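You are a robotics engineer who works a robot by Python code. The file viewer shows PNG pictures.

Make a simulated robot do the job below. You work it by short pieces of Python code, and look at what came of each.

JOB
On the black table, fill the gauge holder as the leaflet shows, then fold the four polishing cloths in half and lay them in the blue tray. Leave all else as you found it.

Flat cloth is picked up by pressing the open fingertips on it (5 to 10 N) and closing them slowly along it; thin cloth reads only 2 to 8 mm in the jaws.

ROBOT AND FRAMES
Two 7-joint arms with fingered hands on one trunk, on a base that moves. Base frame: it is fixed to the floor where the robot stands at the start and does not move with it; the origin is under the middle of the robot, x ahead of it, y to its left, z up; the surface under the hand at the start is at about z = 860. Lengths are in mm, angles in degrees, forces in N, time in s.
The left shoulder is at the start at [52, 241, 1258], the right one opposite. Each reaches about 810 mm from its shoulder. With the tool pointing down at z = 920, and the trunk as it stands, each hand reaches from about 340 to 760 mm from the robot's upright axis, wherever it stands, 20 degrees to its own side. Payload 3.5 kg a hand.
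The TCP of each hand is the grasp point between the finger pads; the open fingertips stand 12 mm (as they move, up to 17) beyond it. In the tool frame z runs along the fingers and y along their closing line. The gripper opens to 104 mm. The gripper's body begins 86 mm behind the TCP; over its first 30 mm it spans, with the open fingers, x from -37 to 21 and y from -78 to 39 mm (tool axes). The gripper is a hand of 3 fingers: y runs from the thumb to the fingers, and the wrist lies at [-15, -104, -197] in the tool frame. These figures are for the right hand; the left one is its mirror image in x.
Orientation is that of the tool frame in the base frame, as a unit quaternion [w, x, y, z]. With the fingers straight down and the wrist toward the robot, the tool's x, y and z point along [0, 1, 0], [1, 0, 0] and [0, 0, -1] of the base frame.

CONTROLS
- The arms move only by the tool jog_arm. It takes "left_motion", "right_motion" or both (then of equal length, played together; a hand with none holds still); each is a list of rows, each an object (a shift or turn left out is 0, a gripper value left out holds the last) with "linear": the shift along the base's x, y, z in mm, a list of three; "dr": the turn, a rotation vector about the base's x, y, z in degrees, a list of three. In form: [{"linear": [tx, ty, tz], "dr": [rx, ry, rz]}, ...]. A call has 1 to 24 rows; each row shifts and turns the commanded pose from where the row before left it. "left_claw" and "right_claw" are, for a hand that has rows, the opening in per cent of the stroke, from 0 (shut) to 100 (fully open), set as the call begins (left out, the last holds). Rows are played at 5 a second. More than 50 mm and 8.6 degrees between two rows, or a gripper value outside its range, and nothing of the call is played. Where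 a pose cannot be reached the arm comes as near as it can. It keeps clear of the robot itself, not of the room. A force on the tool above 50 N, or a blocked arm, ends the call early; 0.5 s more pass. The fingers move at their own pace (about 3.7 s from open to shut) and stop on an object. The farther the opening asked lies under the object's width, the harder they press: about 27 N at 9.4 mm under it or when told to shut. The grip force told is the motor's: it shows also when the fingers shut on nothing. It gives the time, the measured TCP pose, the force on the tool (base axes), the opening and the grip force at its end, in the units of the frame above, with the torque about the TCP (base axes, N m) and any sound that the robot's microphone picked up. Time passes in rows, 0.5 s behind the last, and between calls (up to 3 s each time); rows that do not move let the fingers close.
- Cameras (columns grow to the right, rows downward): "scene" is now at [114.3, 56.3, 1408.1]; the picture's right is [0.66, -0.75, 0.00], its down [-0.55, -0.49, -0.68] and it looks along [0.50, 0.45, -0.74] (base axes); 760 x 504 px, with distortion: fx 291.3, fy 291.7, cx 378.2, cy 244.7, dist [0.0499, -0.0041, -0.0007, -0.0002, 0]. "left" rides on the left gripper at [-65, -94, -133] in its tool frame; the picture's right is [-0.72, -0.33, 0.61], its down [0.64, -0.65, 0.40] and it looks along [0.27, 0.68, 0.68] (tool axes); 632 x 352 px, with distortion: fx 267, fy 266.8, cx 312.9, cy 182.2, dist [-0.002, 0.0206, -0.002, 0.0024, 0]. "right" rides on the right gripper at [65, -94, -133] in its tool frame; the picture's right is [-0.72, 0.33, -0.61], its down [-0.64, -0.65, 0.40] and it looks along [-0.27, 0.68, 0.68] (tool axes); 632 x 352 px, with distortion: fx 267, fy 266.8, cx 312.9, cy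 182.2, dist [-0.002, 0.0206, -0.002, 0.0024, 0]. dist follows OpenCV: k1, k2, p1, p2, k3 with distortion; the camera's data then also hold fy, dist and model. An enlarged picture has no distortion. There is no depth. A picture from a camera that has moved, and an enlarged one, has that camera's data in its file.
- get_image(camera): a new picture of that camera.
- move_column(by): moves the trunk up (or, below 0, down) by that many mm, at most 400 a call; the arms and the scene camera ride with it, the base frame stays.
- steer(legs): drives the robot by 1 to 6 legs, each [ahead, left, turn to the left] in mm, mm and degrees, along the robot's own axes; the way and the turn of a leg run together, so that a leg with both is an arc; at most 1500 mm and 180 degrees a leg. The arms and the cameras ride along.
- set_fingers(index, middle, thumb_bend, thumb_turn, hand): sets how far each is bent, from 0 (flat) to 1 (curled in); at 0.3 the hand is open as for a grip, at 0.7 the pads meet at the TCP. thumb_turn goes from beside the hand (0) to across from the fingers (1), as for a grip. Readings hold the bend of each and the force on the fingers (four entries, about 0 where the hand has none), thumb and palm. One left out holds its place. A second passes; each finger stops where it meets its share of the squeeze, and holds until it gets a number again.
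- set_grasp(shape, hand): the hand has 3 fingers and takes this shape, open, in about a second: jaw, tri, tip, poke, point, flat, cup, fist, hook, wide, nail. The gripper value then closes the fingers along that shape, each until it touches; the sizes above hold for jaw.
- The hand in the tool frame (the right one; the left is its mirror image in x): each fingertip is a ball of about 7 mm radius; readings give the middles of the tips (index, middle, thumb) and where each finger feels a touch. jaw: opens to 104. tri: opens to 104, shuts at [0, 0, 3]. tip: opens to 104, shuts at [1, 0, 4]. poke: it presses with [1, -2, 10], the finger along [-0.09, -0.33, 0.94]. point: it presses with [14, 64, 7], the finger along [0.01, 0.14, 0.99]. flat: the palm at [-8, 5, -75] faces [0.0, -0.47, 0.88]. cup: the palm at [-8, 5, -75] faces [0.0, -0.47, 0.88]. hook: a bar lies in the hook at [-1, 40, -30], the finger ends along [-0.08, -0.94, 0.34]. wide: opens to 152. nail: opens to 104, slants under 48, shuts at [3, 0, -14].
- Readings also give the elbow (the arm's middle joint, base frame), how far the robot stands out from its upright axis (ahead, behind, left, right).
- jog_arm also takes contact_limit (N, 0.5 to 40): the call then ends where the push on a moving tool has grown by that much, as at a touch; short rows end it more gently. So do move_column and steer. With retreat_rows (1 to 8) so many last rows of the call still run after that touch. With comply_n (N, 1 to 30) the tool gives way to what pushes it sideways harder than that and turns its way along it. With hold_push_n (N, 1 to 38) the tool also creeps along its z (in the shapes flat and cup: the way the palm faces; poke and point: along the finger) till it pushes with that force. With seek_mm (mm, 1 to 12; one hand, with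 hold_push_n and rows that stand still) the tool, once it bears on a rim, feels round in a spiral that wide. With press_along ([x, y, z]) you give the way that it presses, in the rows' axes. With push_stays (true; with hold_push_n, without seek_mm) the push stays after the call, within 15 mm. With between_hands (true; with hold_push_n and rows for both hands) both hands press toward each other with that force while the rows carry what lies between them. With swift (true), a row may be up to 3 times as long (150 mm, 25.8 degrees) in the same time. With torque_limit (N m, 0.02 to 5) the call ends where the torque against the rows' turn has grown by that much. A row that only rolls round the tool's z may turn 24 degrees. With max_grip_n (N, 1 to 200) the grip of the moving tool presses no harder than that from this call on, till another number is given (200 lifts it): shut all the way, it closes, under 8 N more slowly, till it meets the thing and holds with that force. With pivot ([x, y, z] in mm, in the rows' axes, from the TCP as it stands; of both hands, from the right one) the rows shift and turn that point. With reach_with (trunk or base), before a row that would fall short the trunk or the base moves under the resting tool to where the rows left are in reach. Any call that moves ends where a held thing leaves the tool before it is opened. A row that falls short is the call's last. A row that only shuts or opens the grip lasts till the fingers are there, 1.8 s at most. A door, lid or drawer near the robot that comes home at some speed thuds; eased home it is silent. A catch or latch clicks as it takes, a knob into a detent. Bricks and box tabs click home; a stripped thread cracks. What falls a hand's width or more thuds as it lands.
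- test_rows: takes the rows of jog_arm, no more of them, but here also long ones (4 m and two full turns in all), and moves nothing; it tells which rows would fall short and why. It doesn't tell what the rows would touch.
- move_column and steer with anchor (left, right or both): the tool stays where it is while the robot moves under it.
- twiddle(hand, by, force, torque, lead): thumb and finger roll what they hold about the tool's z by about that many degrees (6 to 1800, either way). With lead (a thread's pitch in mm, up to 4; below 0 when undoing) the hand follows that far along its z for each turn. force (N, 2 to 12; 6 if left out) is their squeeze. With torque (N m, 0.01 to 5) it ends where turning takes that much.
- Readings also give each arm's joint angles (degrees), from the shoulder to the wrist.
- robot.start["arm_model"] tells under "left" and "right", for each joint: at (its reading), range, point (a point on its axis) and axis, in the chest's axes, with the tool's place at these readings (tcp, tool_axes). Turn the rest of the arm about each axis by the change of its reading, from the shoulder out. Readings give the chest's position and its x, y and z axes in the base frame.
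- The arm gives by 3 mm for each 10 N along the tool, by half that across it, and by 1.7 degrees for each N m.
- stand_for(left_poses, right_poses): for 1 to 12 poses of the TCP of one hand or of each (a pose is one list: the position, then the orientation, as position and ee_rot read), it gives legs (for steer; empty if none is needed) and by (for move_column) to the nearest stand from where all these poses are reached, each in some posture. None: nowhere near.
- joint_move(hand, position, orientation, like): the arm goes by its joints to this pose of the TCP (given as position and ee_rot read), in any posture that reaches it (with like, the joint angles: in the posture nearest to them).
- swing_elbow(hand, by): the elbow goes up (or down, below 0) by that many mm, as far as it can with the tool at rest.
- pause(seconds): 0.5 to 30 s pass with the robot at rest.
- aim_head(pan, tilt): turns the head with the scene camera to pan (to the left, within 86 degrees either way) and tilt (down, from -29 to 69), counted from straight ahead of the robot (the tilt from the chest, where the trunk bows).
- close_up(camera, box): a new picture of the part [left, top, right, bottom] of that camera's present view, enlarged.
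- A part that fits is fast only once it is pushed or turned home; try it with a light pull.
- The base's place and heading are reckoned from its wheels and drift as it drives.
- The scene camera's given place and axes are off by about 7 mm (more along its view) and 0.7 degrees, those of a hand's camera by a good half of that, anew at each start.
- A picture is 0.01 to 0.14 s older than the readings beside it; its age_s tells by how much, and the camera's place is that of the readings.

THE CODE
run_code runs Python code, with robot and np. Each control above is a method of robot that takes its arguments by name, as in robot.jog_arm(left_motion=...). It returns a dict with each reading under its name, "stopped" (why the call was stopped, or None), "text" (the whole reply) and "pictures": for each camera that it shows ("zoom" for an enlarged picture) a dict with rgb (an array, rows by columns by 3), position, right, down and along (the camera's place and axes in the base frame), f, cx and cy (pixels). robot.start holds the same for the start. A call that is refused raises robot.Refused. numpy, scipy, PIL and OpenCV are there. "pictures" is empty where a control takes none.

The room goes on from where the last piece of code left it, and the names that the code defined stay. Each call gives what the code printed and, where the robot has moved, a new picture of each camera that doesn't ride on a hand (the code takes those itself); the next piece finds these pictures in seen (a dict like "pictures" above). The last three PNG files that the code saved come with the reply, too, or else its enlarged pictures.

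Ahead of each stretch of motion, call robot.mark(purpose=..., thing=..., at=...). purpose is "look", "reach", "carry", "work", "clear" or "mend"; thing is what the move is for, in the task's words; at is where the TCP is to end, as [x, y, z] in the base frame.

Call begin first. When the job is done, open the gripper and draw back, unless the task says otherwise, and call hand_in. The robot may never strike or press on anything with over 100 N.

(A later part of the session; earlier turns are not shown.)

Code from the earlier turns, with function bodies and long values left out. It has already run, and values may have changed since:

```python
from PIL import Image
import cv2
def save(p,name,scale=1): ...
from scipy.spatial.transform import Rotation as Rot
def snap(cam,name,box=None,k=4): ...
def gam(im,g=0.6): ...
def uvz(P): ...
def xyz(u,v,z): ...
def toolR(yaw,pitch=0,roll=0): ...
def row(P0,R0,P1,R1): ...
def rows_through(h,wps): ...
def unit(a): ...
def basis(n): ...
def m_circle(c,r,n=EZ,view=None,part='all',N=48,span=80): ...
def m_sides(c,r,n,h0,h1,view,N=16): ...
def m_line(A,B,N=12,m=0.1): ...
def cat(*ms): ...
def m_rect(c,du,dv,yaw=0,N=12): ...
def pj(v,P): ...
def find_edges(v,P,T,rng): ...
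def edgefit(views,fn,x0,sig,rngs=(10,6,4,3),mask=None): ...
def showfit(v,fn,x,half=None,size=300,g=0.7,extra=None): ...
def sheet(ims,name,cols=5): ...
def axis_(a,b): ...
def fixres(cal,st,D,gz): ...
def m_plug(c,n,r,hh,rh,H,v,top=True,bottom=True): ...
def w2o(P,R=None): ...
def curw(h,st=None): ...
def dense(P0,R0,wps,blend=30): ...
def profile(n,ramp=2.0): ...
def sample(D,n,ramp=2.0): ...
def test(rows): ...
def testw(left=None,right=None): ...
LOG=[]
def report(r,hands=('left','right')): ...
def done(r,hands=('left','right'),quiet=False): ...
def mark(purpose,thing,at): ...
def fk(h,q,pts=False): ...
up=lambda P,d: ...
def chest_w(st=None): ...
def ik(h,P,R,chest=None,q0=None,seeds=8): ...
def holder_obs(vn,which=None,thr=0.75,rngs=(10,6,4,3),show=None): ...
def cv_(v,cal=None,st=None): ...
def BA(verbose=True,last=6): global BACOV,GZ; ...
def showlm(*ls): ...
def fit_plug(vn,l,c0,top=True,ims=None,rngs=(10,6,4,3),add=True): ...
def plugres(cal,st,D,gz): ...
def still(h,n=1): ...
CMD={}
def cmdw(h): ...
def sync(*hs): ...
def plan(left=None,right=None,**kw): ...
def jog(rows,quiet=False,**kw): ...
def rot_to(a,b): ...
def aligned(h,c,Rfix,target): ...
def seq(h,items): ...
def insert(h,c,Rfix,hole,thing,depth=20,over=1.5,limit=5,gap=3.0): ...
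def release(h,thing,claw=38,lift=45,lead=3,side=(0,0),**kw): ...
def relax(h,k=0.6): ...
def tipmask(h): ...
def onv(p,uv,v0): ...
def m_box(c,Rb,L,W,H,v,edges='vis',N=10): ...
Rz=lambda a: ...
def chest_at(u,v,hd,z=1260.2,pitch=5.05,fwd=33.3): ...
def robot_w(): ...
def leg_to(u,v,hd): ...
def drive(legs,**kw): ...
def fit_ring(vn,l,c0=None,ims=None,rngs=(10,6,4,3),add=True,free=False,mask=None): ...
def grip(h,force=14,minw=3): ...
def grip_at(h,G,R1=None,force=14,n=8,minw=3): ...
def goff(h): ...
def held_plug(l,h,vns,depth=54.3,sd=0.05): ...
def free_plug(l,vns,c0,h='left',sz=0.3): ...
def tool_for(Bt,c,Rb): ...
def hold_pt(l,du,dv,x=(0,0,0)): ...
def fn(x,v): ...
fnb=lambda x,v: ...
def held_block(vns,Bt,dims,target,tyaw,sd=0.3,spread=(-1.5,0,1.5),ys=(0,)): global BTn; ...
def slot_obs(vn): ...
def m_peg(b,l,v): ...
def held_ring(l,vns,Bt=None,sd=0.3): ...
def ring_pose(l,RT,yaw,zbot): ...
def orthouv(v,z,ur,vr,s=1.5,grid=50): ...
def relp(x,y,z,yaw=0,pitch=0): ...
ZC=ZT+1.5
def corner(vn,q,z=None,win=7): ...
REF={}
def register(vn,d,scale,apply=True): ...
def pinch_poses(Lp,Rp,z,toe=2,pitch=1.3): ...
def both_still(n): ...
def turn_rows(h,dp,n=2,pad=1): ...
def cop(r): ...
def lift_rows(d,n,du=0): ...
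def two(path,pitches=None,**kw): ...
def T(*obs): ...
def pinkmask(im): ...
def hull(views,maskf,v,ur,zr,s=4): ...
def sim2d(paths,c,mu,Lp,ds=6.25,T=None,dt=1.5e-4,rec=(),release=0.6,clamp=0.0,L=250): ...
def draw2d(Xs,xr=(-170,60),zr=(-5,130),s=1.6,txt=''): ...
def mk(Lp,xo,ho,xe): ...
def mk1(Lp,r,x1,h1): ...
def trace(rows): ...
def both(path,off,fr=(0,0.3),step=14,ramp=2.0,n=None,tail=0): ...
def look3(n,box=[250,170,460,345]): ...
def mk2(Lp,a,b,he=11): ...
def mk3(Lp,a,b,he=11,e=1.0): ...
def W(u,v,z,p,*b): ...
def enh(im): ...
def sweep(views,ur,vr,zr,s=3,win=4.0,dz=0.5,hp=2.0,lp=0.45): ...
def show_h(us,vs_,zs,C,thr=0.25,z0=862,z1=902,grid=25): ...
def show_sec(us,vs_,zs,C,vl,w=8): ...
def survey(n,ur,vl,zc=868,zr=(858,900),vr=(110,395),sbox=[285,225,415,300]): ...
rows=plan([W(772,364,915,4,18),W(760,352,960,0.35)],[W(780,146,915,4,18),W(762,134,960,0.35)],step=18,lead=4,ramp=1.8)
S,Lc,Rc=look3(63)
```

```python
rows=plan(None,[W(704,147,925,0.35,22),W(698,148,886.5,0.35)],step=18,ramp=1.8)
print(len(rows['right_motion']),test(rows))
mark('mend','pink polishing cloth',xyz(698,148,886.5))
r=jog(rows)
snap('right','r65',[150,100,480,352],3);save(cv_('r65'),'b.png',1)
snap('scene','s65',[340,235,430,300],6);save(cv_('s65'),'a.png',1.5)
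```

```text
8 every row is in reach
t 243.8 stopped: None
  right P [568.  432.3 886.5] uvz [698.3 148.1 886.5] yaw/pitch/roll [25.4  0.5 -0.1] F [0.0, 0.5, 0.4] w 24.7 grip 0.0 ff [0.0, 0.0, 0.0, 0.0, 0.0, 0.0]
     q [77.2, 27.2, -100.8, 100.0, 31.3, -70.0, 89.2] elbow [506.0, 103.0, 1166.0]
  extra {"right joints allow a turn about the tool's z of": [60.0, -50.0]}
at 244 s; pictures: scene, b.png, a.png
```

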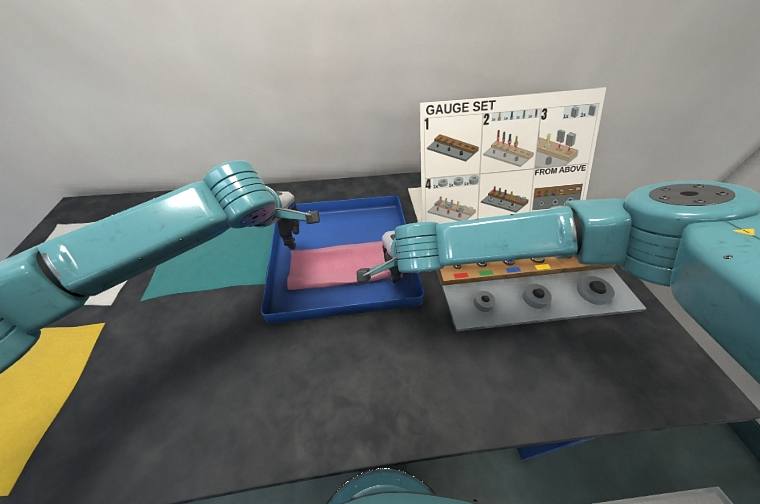

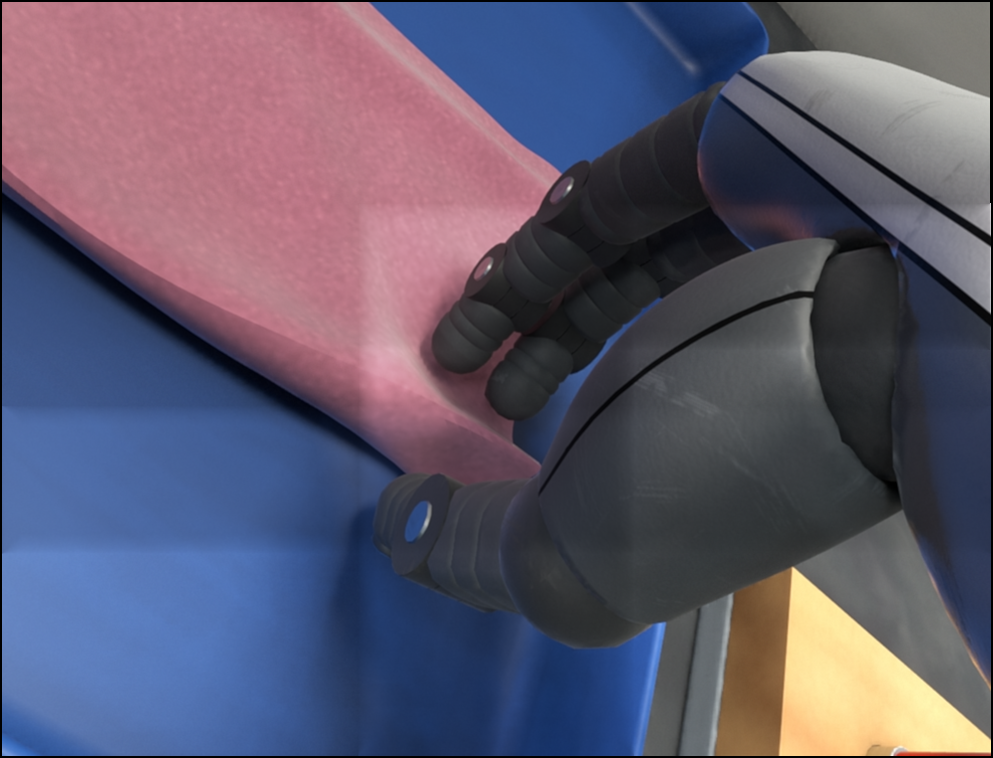

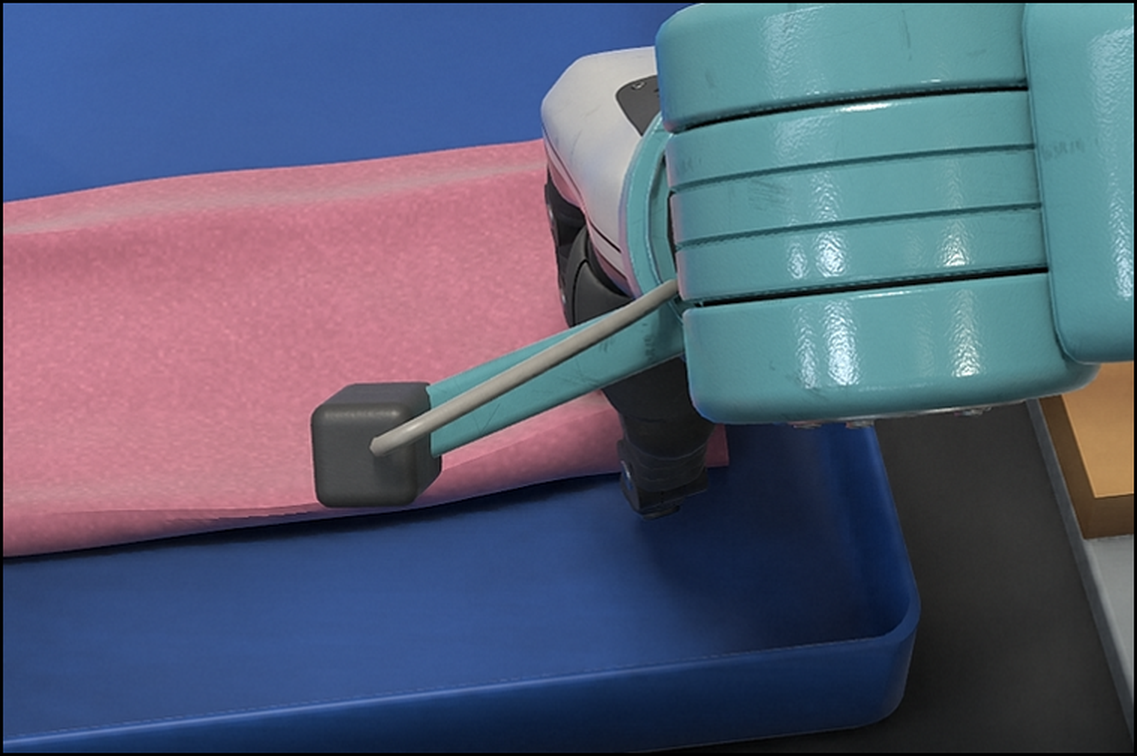

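```python
rows=plan(None,[W(684,148,883.5,0.35,5),W(666,148,881,0.35,4),W(664,147,905,0.35,14),W(735,128,960,0.35)],step=10,ramp=1.5)
print(len(rows['right_motion']),test(rows))
mark('work','pink polishing cloth',xyz(666,148,881))
r=jog(rows,right_claw=15)
S,Lc,Rc=look3(66)
```

```text
16 every row is in reach
t 247.5 stopped: None
  right P [610.2 429.6 960. ] uvz [735.3 127.6 960. ] yaw/pitch/roll [25.4  0.5 -0.1] F [-0.3, 0.4, -0.3] w 14.4 grip 0.0 ff [0.1, 0.1, 0.0, 0.1, 0.1, 0.1]
     q [85.5, 30.4, -96.6, 99.2, 42.4, -70.2, 80.0] elbow [516.0, 91.0, 1209.0]
  extra {"right joints allow a turn about the tool's z of": [110.0, -120.0]}
at 248 s; pictures: scene, a.png, b.png, c.png
```

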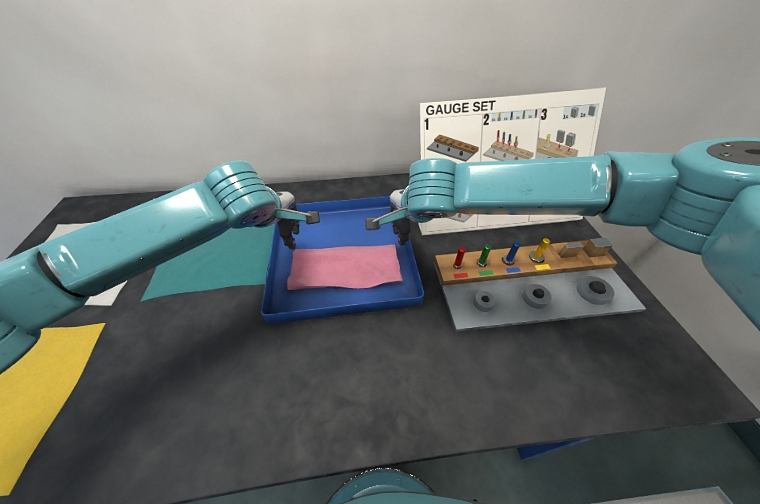

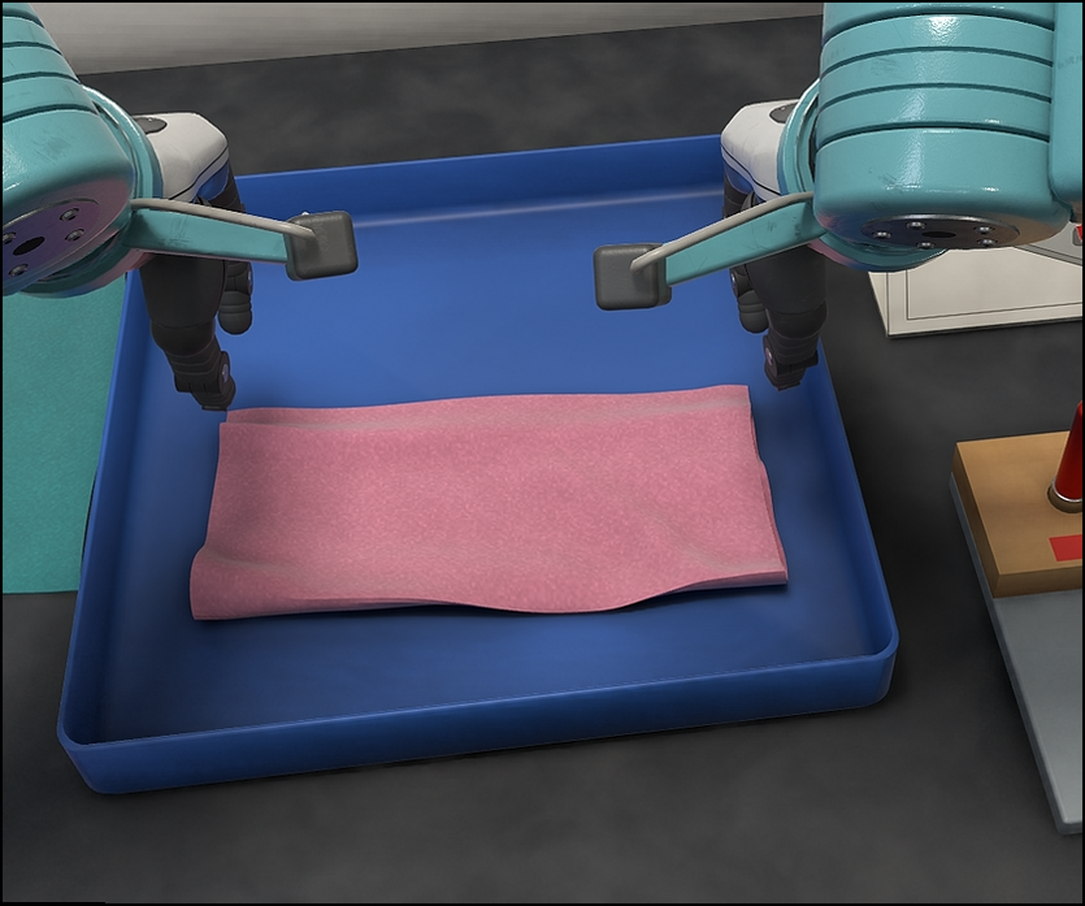

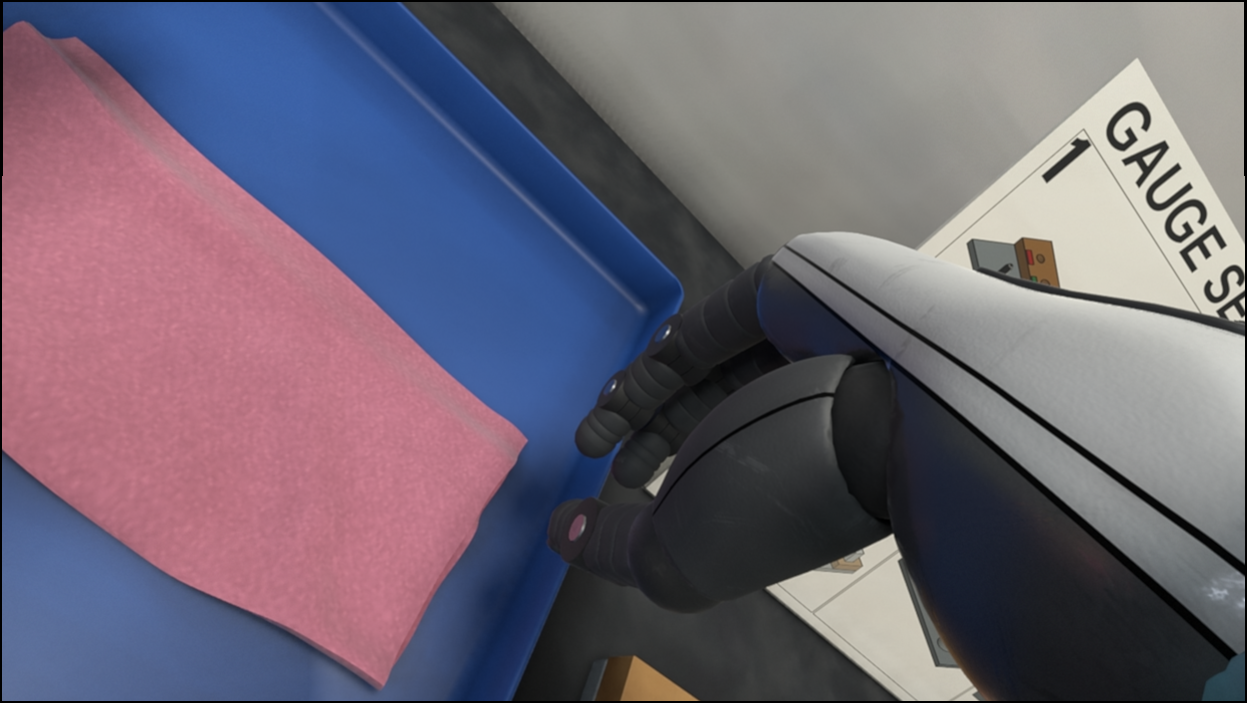

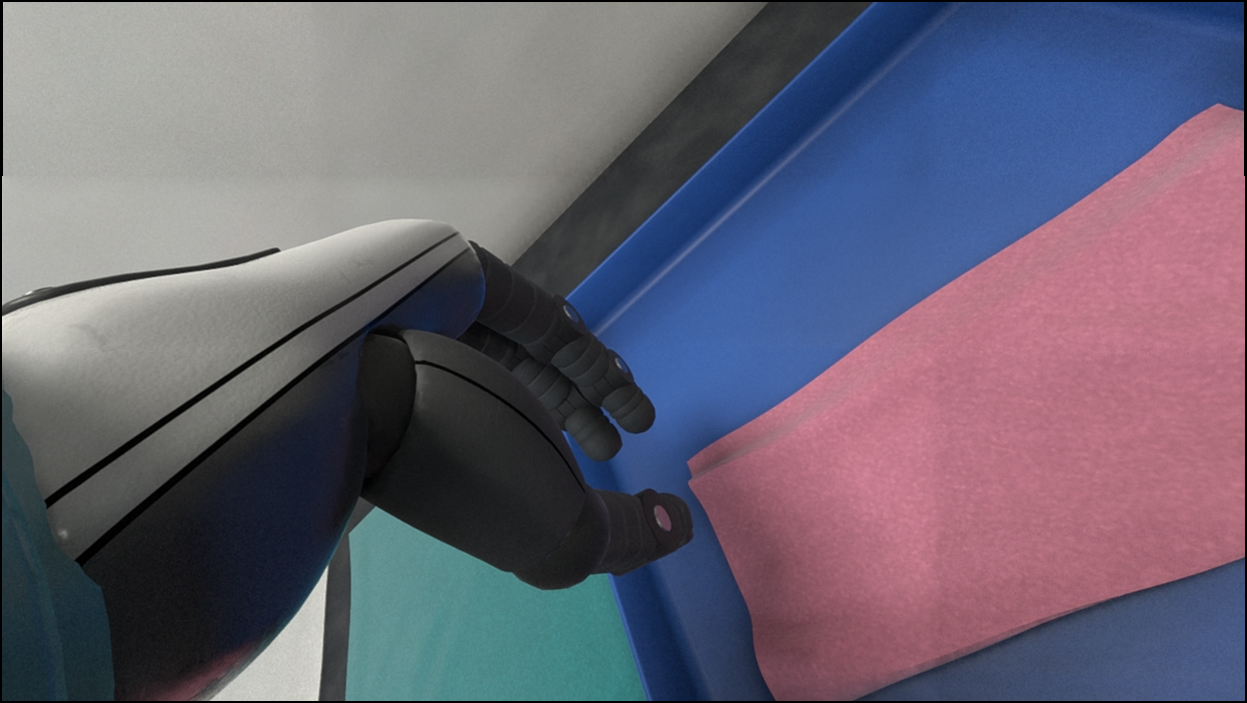

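```python
print('TL',T((S,np.array([227,411])/1.3),(Lc,[688,461])),'TR',T((Rc,[527,440]),(Lc,[1218,104])))
Image.fromarray(orthouv('s66',867,(615,945),(85,425),2.4,25)).save('a.png')
for bu in (220,240):
  for (u,z,p) in [(770,1130,0),(790,1085,5),(935,968,5),(935,968,15),(935,968,25),(820,883,0),(820,883,-6)]:
    o=[ik(h,*W(u,256+s*109,z,p),chest=chest_at(bu,256,0))[:2] for h,s in(('left',1),('right',-1))]
    print(bu,u,z,p,o)
```

```text
TL (array([812.4, 371.7, 861.8]), [0.4, 0.4]) TR (array([791.9, 126.1, 865.2]), [0.2, 0.2])
220 770 1130 0 [(np.float64(0.0), np.float64(40.6)), (np.float64(0.0), np.float64(40.6))]
220 790 1085 5 [(np.float64(0.0), np.float64(40.6)), (np.float64(0.0), np.float64(40.6))]
220 935 968 5 [(np.float64(0.0), np.float64(30.6)), (np.float64(0.0), np.float64(30.6))]
220 935 968 15 [(np.float64(0.0), np.float64(35.8)), (np.float64(0.0), np.float64(35.8))]
220 935 968 25 [(np.float64(0.0), np.float64(38.2)), (np.float64(0.0), np.float64(38.2))]
220 820 883 0 [(np.float64(0.0), np.float64(44.3)), (np.float64(0.0), np.float64(44.3))]
220 820 883 -6 [(np.float64(0.0), np.float64(42.5)), (np.float64(0.0), np.float64(42.5))]
240 770 1130 0 [(np.float64(0.0), np.float64(38.2)), (np.float64(0.0), np.float64(38.2))]
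240 790 1085 5 [(np.float64(0.0), np.float64(37.5)), (np.float64(0.0), np.float64(37.5))]
240 935 968 5 [(np.float64(0.0), np.float64(35.7)), (np.float64(0.0), np.float64(35.7))]
240 935 968 15 [(np.float64(0.0), np.float64(39.2)), (np.float64(0.0), np.float64(39.2))]
240 935 968 25 [(np.float64(0.0), np.float64(40.6)), (np.float64(0.0), np.float64(40.6))]
240 820 883 0 [(np.float64(0.0), np.float64(47.6)), (np.float64(0.0), np.float64(47.6))]
240 820 883 -6 [(np.float64(0.0), np.float64(45.4)), (np.float64(0.0), np.float64(45.3))]
at 248 s; pictures: a.png
```

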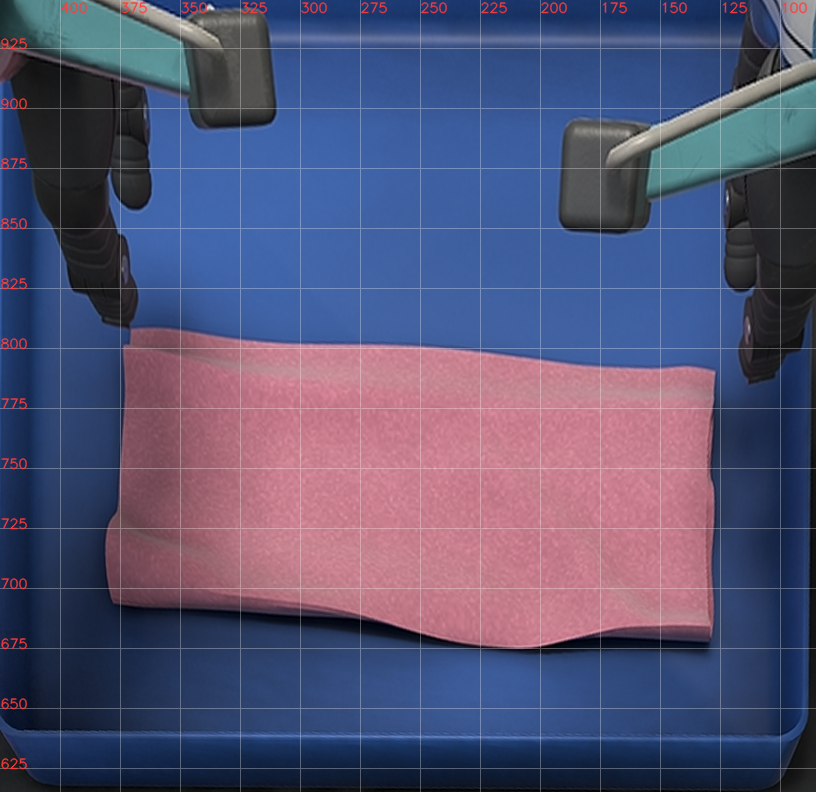

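```python
leg=leg_to(215,553,0);print(leg)
mark('reach','teal polishing cloth',xyz(790,672,960))
r=drive([leg])
v=snap('scene','s67',[120,170,600,360],3);S=cv_('s67');save(S,'a.png',1)
print({k:pj(S,np.array(P)).round(0).tolist() for k,P in REF.items() if k[0]!='p'})
```

```text
[31.2, 320.8, -0.2]
t 249.9 stopped: None
  left P [430.  939.3 959.8] uvz [790.1 665.5 959.8] yaw/pitch/roll [25.3  0.5  0.1] F [0.0, -0.5, 0.0] w 22.7 grip 0.0 ff [0.0, 0.0, 0.1, 0.0, 0.0, 0.2]
     q [69.9, 29.0, -74.2, 93.4, 35.2, -75.9, 63.5] elbow [89.0, 1044.0, 1147.0]
  right P [503.2 726.4 960. ] uvz [765.4 441.7 960. ] yaw/pitch/roll [25.4  0.5 -0.2] F [-0.3, 0.3, -0.1] w 14.4 grip 0.0 ff [0.0, 0.0, 0.0, 0.1, 0.0, 0.0]
     q [85.5, 30.3, -96.6, 99.2, 42.4, -70.2, 80.1] elbow [412.0, 388.0, 1209.0]
robot uv [217.5 545.    0. ] heading -0.1 chest [-7.0, 600.2, 1259.7]
{'wBL': [201.0, 153.0], 'wBR': [487.0, 141.0], 'tBL': [520.0, 136.0], 'tFL': [510.0, 373.0], 'wFR': [435.0, 382.0], 'yBR': [440.0, 431.0], 'yBL': [52.0, 479.0], 'wFL': [78.0, 407.0], 'tBR': [789.0, 106.0], 'tFR': [849.0, 326.0], 'foot': [1161.0, 46.0], 'tabBL': [190.0, 79.0]}
at 250 s; pictures: scene, a.png
```

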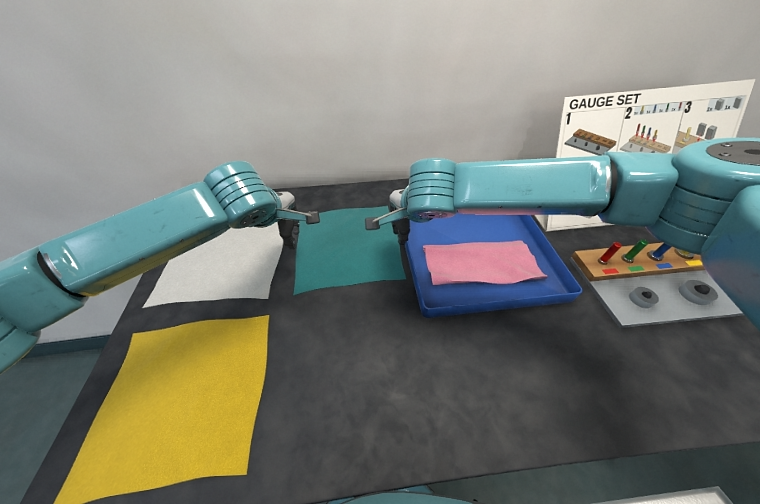

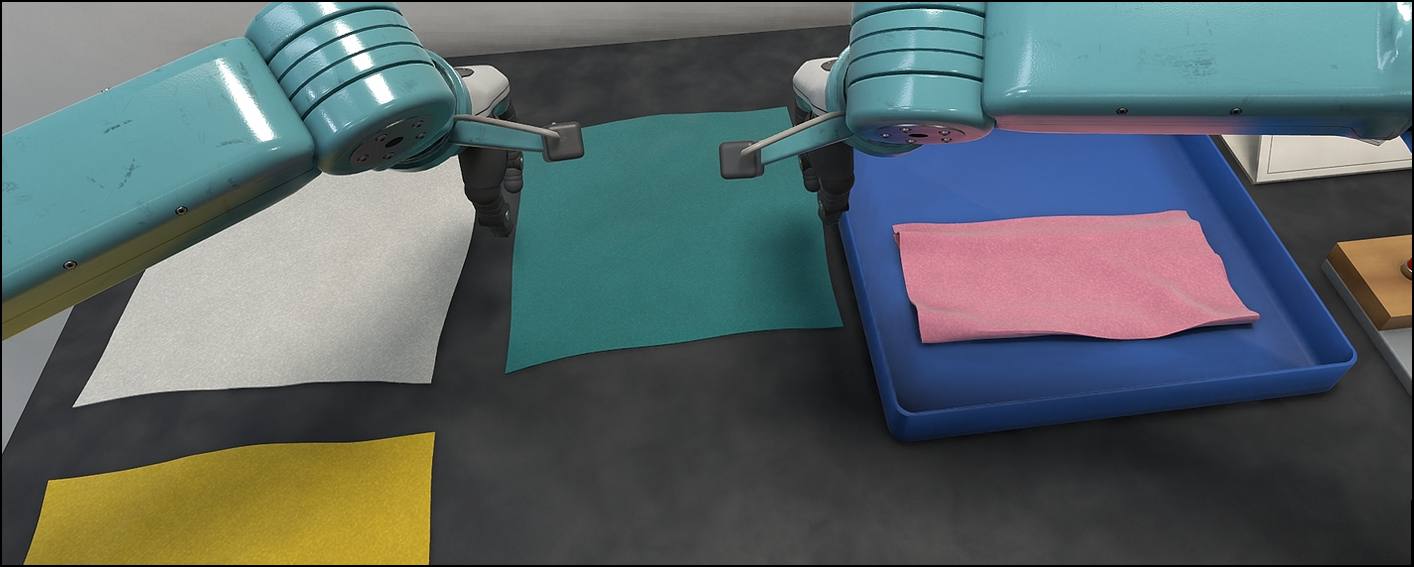

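```python
register('s67',{'tFL':(505,373),'wFR':(431,383),'yBR':(435,432),'yBL':(48,480),'wFL':(73,407),'tBR':(786,107),'tFR':(843,326)},1)
snap('right','r67',None,2);snap('left','l67',None,2)
sheet([orthouv(k,ZC,(680,800),(390,710),2.4,25) for k in('s67','l67','r67')]+[orthouv('s67',895,(680,800),(390,710),2.4,25)],'a.png',2)
print(uvz(curw('left')[0]),uvz(curw('right')[0]))
```

```text
stand 6 [-0.99, 0.98, 0.4] -> [-0.18, -1.96, 0.34] {'tFL': [-0.3, 0.1], 'wFR': [-0.1, -0.2], 'yBR': [0.1, 0.3], 'yBL': [-0.1, -1.8], 'wFL': [-0.0, 1.0], 'tBR': [0.5, -0.5], 'tFR': [-0.1, 0.4]}
[789.7 661.9 959.8] [764.8 438.1 960. ]
at 250 s; pictures: a.png
```

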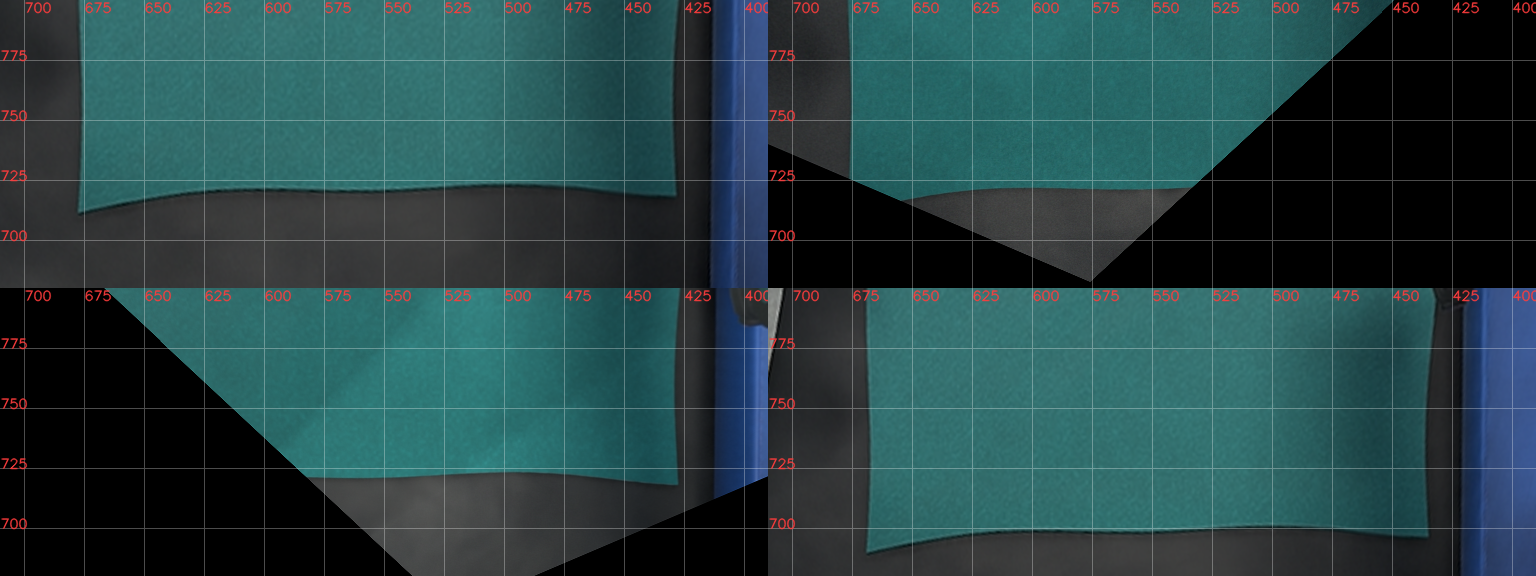

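```python
rows=plan([W(735,658,905,0.35,22),W(732.5,658,877,0.35)],[W(738,449,915,0.35,22),W(737.5,449,877,0.35)],step=18,ramp=1.8)
print(len(rows['left_motion']),test(rows));trace(rows)
mark('reach','teal polishing cloth',xyz(732.5,658,872))
r=jog(rows,quiet=True,left_claw=23,right_claw=23)
r=jog(both_still(4),hold_push_n=8);cop(r)
def pinchpics(n):
    snap('right','r%d'%n,[200,120,480,350],3);snap('left','l%d'%n,[150,120,430,350],3)
    sheet([gam(cv_('l%d'%n)['rgb'],0.8),gam(cv_('r%d'%n)['rgb'],0.8)],'b.png',2)
pinchpics(68)
```

```text
8 every row is in reach
[(785, 956, -23, 0, 224), (775, 945, -19, 0, 220), (764, 934, -15, -1, 216), (752, 922, -10, -1, 212), (741, 911, -3, -2, 210), (735, 898, 3, -2, 209), (733, 883, 5, -1, 209), (732, 877, 5, 0, 209)]
t 253.2 stopped: None
  left P [381.4 907.5 872.3] uvz [732.7 657.5 872.3] yaw/pitch/roll [25.2  0.7 -0.1] F [-1.9, 0.5, 9.5] w 23.2 grip 0.1 ff [0.0, 0.1, 0.0, 0.0, 7.6, 0.0]
     q [58.3, 31.0, -78.5, 98.9, 22.4, -72.5, 72.4] elbow [56.0, 1039.0, 1100.0]
  right P [475.1 721.4 872.1] uvz [737.8 449.1 872.1] yaw/pitch/roll [25.3  0.4  0.1] F [-0.3, -1.8, 8.5] w 23.8 grip 0.0 ff [0.0, 0.0, 0.0, 0.0, 5.9, 0.1]
     q [75.6, 27.4, -101.0, 95.9, 30.5, -66.2, 87.7] elbow [399.0, 398.0, 1160.0]
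  extra {'left_mean force': [-0.88, -0.31, 4.85], 'left_touch': [None, None, [-3.0, -24.2, 11.8]], 'right_mean force': [-0.06, -0.63, 4.58], 'right_touch': [None, None, [2.8, -22.6, 12.4]], "left joints allow a turn about the tool's z of": [130.0, -120.0], "right joints allow a turn about the tool's z of": [110.0, -50.0]}
   sync left [-0.4  0.4  4.7]
   sync right [-0.2 -0.3  4.9]
left F tool [ 1.2 -1.4 -9.5] T tool [0.12, 0.02, -0.02] centre of push x,y [  2. -13.]
right F tool [-1.5 -1.  -8.5] T tool [0.05, 0.0, -0.01] centre of push x,y [ 0. -6.]
at 253 s; pictures: scene, b.png
```

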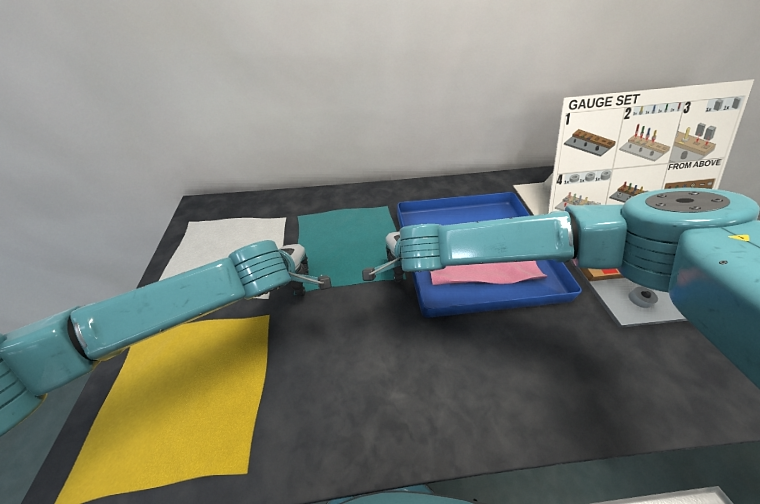

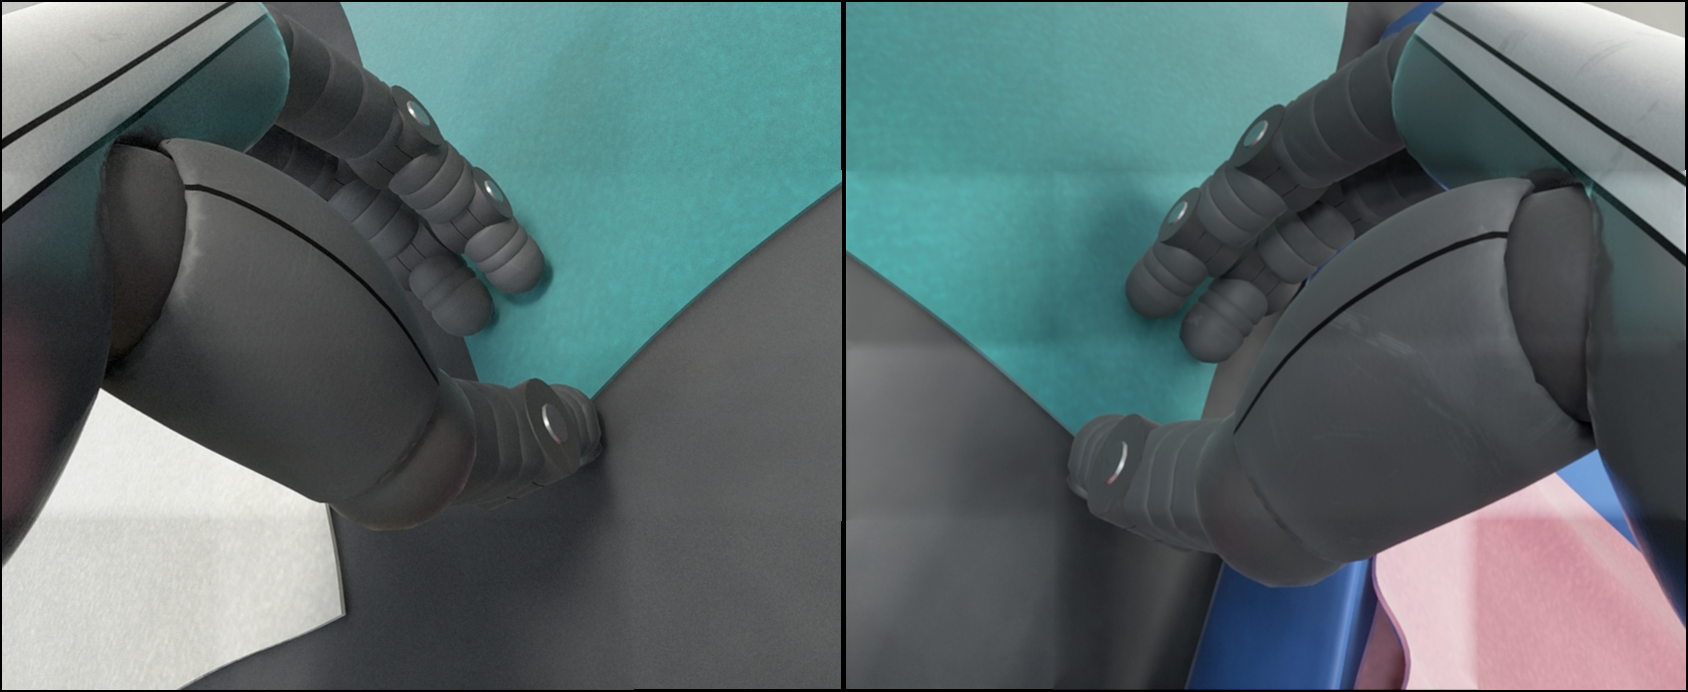

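```python
def close_rows(dl,dr_,n=5):
    o={}
    for h,dp in(('left',dl),('right',dr_)):
        ax=CMD[h][1][:,0]*dp
        o[h+'_motion']=[{'linear':[0,0,0],'dr':[float(a) for a in ax]}]+still(h,n-1)[h+'_motion']
    return o
print(LOG[-1]['t'],turn_rows('left',-0.3)['left_motion'][0], Rot.from_matrix(Rot.from_rotvec(np.radians(CMD['left'][1][:,0]*-0.3)).as_matrix()@CMD['left'][1]@toolR(0).T).as_euler('ZYX',degrees=True)*[1,-1,1])
```

```text
253.2 {'linear': [0, 0, 0], 'dr': [0.06317363473294578, -0.13604796957207732, 0.0002045725872733055]} [24.9  1.  -0.1]
at 253 s; pictures: none, as the robot has not moved
```

```python
r=jog(close_rows(0.3,0.1),left_claw=0,right_claw=0,hold_push_n=8,max_grip_n=15);cop(r)
print({k:v for k,v in r.items() if 'tips' in k})
pinchpics(69);Image.open('b.png').save('a.png')
rows=two([(2,0,902)],step=12,ramp=1.3)
mark('carry','teal polishing cloth',xyz(735,658,898))
r=jog(rows)
snap('right','r70',None,2);snap('left','l70',None,2)
sheet([cv2.resize(cv_(k)['rgb'],None,fx=0.7,fy=0.7,interpolation=cv2.INTER_AREA) for k in('l70','r70')],'b.png',2)
```

```text
t 254.8 stopped: None
  left P [381.4 907.1 873.1] uvz [732.5 657.1 873.1] yaw/pitch/roll [25.2  0.5 -0.2] F [-2.7, -0.9, 10.4] w 0.0 grip 10.6 ff [0.0, 0.0, 0.0, 0.0, 0.0, 0.0]
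     q [58.3, 30.9, -78.4, 98.9, 22.7, -72.5, 72.3] elbow [56.0, 1039.0, 1100.0]
  right P [472.3 721.4 873.3] uvz [735.3 450.3 873.3] yaw/pitch/roll [25.4  0.   0.2] F [-3.8, -1.5, 5.5] w 0.0 grip 14.9 ff [0.0, 0.0, 0.0, 0.0, 7.2, 0.0]
     q [75.8, 27.4, -100.9, 96.3, 31.2, -66.3, 87.4] elbow [399.0, 398.0, 1161.0]
  extra {'left_mean force': [0.59, -0.07, 7.93], 'right_mean force': [-3.75, -1.92, 9.16], 'right_touch': [None, None, [2.0, -9.7, 10.4]], "left joints allow a turn about the tool's z of": [130.0, -120.0], "right joints allow a turn about the tool's z of": [110.0, -50.0]}
   sync left [ 0.   0.4 -0.8]
   sync right [ 2.8  0.  -1.2]
left F tool [  0.3  -2.7 -10.4] T tool [-0.12, 0.01, -0.07] centre of push x,y [ 1. 11.]
right F tool [ 0.3 -4.1 -5.5] T tool [0.03, -0.01, 0.02] centre of push x,y [-2. -5.]
{'left_fingertips': [[-6.6, 9.0, 4.3], [11.0, 14.2, 3.5], [0.0, -7.2, 4.0]], 'right_fingertips': [[5.9, 0.3, 3.5], [-10.1, -0.2, 3.5], [-0.9, -9.4, 4.2]]}
t 256.5 stopped: None
  left P [382.8 908.7 896.5] uvz [734.4 658.  896.5] yaw/pitch/roll [25.2  0.1  0.1] F [0.1, -0.5, 0.0] w 0.0 grip 2.8 ff [0.1, 0.0, 0.1, 0.1, 0.1, 0.0]
     q [60.2, 31.6, -76.7, 101.5, 25.4, -75.8, 70.9] elbow [58.0, 1044.0, 1109.0]
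  right P [476.5 721.6 898.4] uvz [739.2 448.7 898.4] yaw/pitch/roll [25.3  0.2 -0. ] F [0.0, -0.2, -0.3] w 0.0 grip 3.8 ff [0.0, 0.0, 0.0, 0.1, 0.0, 0.0]
     q [78.0, 28.6, -99.2, 99.0, 33.5, -69.0, 86.0] elbow [403.0, 394.0, 1173.0]
  extra {"left joints allow a turn about the tool's z of": [140.0, -120.0], "right joints allow a turn about the tool's z of": [110.0, -50.0]}
   sync left [ 0.4 -0.8  5.5]
   sync right [-2.4  0.6  3.6]
at 259 s; pictures: scene, a.png, b.png
```

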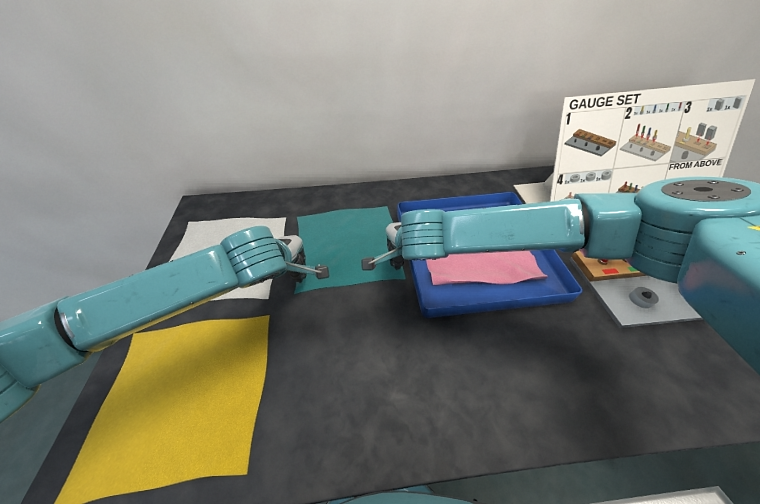

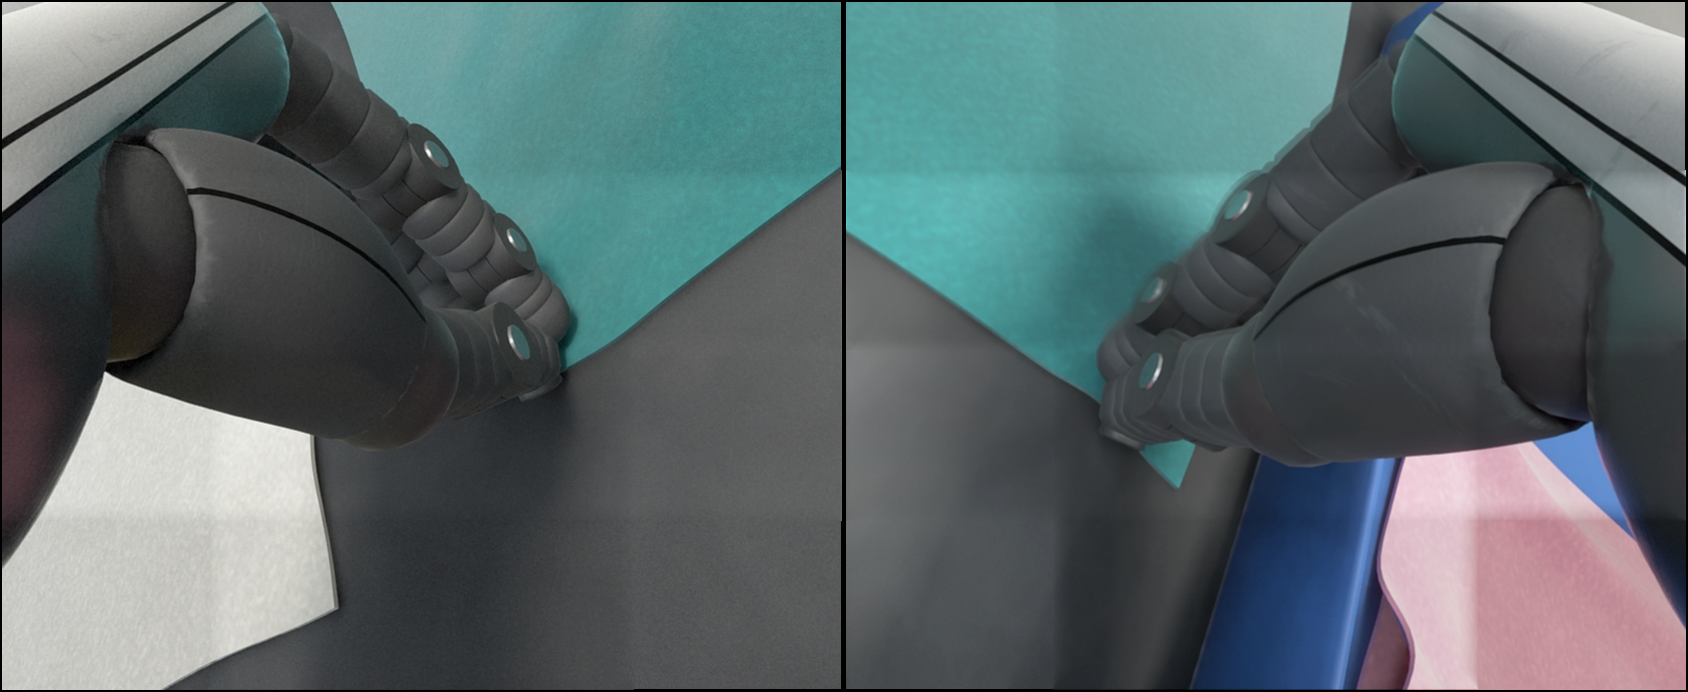

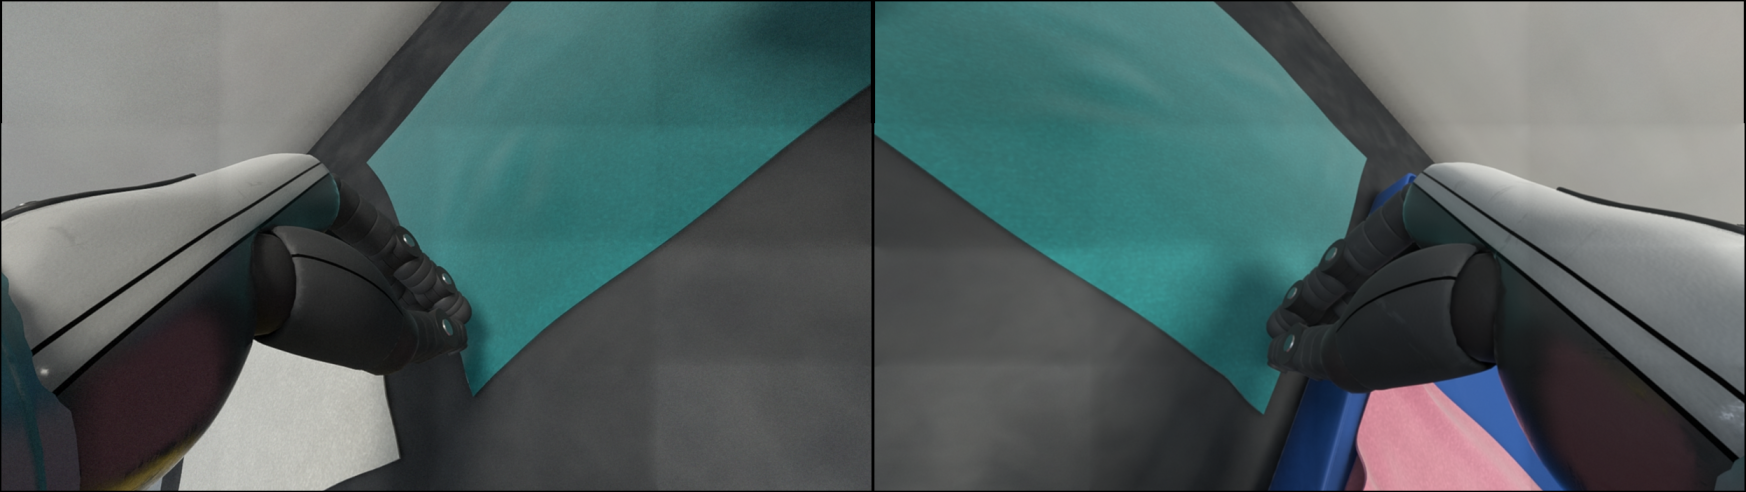

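```python
snap('scene','s70',[280,190,420,305],5)
sheet([orthouv(k,ZC,(690,790),(410,700),2.6,25) for k in('s70','l70','r70')],'a.png',2)
for r_ in LOG:
    if 186<r_.get('t',0)<190 or 162<r_.get('t',0)<166: print(r_['t'],r_['left_width'],r_['left_fingertips'],r_['right_width'],r_['right_fingertips'])
```

```text
162.8 51.1 [[-6.8, 32.3, 3.6], [12.4, 32.5, 4.0], [-0.2, -33.6, 2.7]] 52.6 [[5.5, 32.0, 3.6], [-11.4, 32.8, 3.7], [0.1, -33.1, 2.8]]
163.9 52.0 [[-6.8, 32.3, 3.6], [10.8, 32.6, 3.7], [1.0, -33.8, 3.1]] 52.4 [[5.5, 32.0, 3.6], [-11.4, 32.8, 3.7], [0.1, -33.1, 2.8]]
165.0 51.7 [[-6.8, 32.3, 3.6], [10.8, 32.6, 3.7], [-0.2, -33.7, 3.4]] 51.7 [[5.5, 32.0, 3.6], [-11.4, 32.8, 3.7], [0.1, -33.1, 2.8]]
165.9 51.8 [[-6.8, 32.3, 3.6], [10.8, 32.6, 3.7], [-0.2, -33.7, 3.4]] 51.8 [[5.5, 32.0, 3.6], [-11.4, 32.8, 3.7], [0.1, -33.1, 2.8]]
186.5 25.9 [[-5.8, 21.4, 4.1], [11.4, 22.5, 3.5], [0.2, -22.1, 3.0]] 18.2 [[6.0, 10.2, 4.7], [-10.5, 43.6, 4.6], [0.1, -23.4, 2.8]]
188.3 31.1 [[-5.4, 24.3, 3.4], [10.3, 24.5, 3.5], [0.3, -24.7, 3.1]] 33.3 [[6.2, 24.2, 4.8], [-11.1, 23.9, 4.4], [-0.3, -24.5, 2.6]]
189.7 35.6 [[-5.4, 24.3, 3.4], [10.3, 24.5, 3.5], [0.0, -26.4, 1.8]] 35.1 [[6.2, 24.2, 4.8], [-11.1, 23.9, 4.4], [-1.0, -24.3, 2.9]]
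at 259 s; pictures: a.png
```

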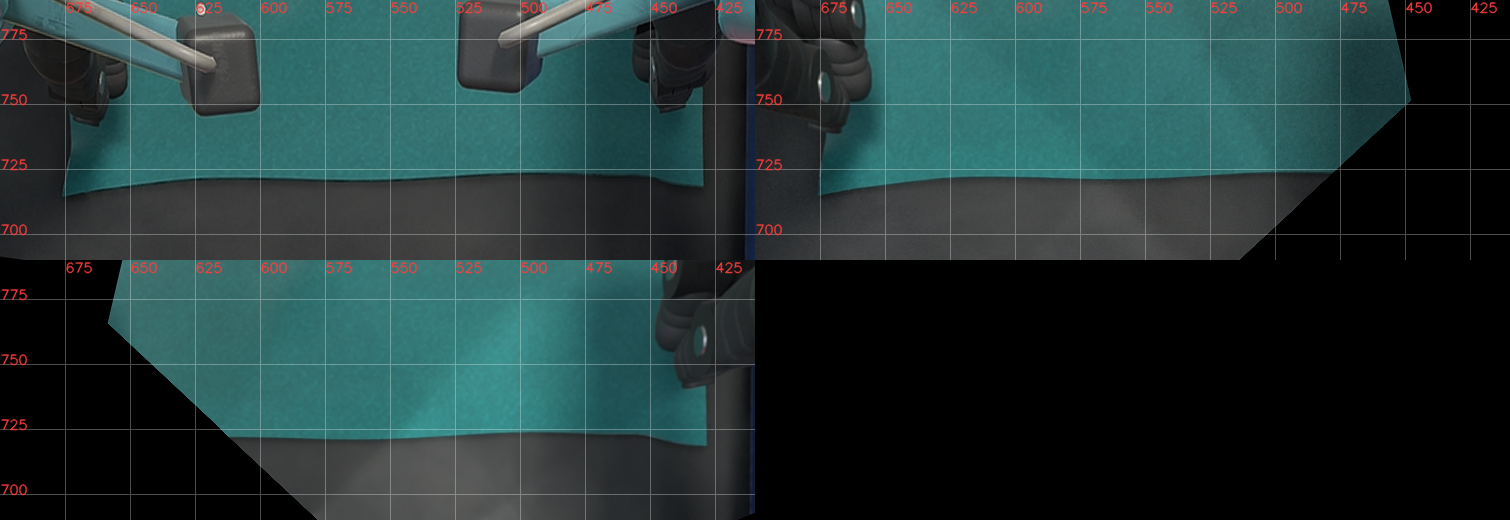

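```python
rows=plan([W(745,657.5,891,0.3,8),W(746,657,877,0.3)],[W(749,449,891,0.3,8),W(750,449,877,0.3)],n=6,ramp=1.5)
mark('mend','teal polishing cloth',xyz(746,657,872))
r=jog(rows,quiet=True,left_claw=27,right_claw=27)
r=jog(both_still(4),hold_push_n=8);cop(r);print({k:v for k,v in r.items() if 'tips' in k})
pinchpics(71)
```

```text
t 261.7 stopped: None
  left P [394.4 912.5 872.8] uvz [746.5 656.4 872.8] yaw/pitch/roll [25.2  0.3 -0.1] F [-2.1, -0.1, 10.9] w 26.5 grip 0.1 ff [0.0, 0.1, 0.0, 0.0, 0.4, 0.1]
     q [58.6, 29.4, -77.1, 95.3, 23.6, -71.3, 69.9] elbow [62.0, 1034.0, 1100.0]
  right P [485.8 727.2 872.3] uvz [750.  449.9 872.3] yaw/pitch/roll [25.3  0.2  0.1] F [0.1, -0.2, 7.1] w 30.2 grip 2.7 ff [0.1, 0.0, 0.0, 0.1, 0.0, 0.1]
     q [75.1, 26.4, -99.3, 92.7, 31.6, -65.0, 85.0] elbow [398.0, 403.0, 1158.0]
  extra {'left_mean force': [-1.05, -0.18, 6.15], 'right_mean force': [-0.31, -0.43, 5.89], "left joints allow a turn about the tool's z of": [120.0, -110.0], "right joints allow a turn about the tool's z of": [100.0, -50.0]}
   sync left [-0.7  0.3  4.2]
   sync right [ 0.4 -0.8  4.7]
left F tool [  0.8  -1.9 -10.9] T tool [0.25, 0.1, -0.04] centre of push x,y [  9. -23.]
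right F tool [-0.2  0.  -7.1] T tool [0.03, -0.04, -0.02] centre of push x,y [-6. -4.]
{'left_fingertips': [[-5.7, 21.3, 3.7], [9.9, 21.0, 4.2], [1.1, -23.1, 3.7]], 'right_fingertips': [[6.4, 20.7, 2.7], [-11.6, 21.1, 3.3], [0.5, -22.1, 2.8]]}
at 262 s; pictures: scene, b.png
```

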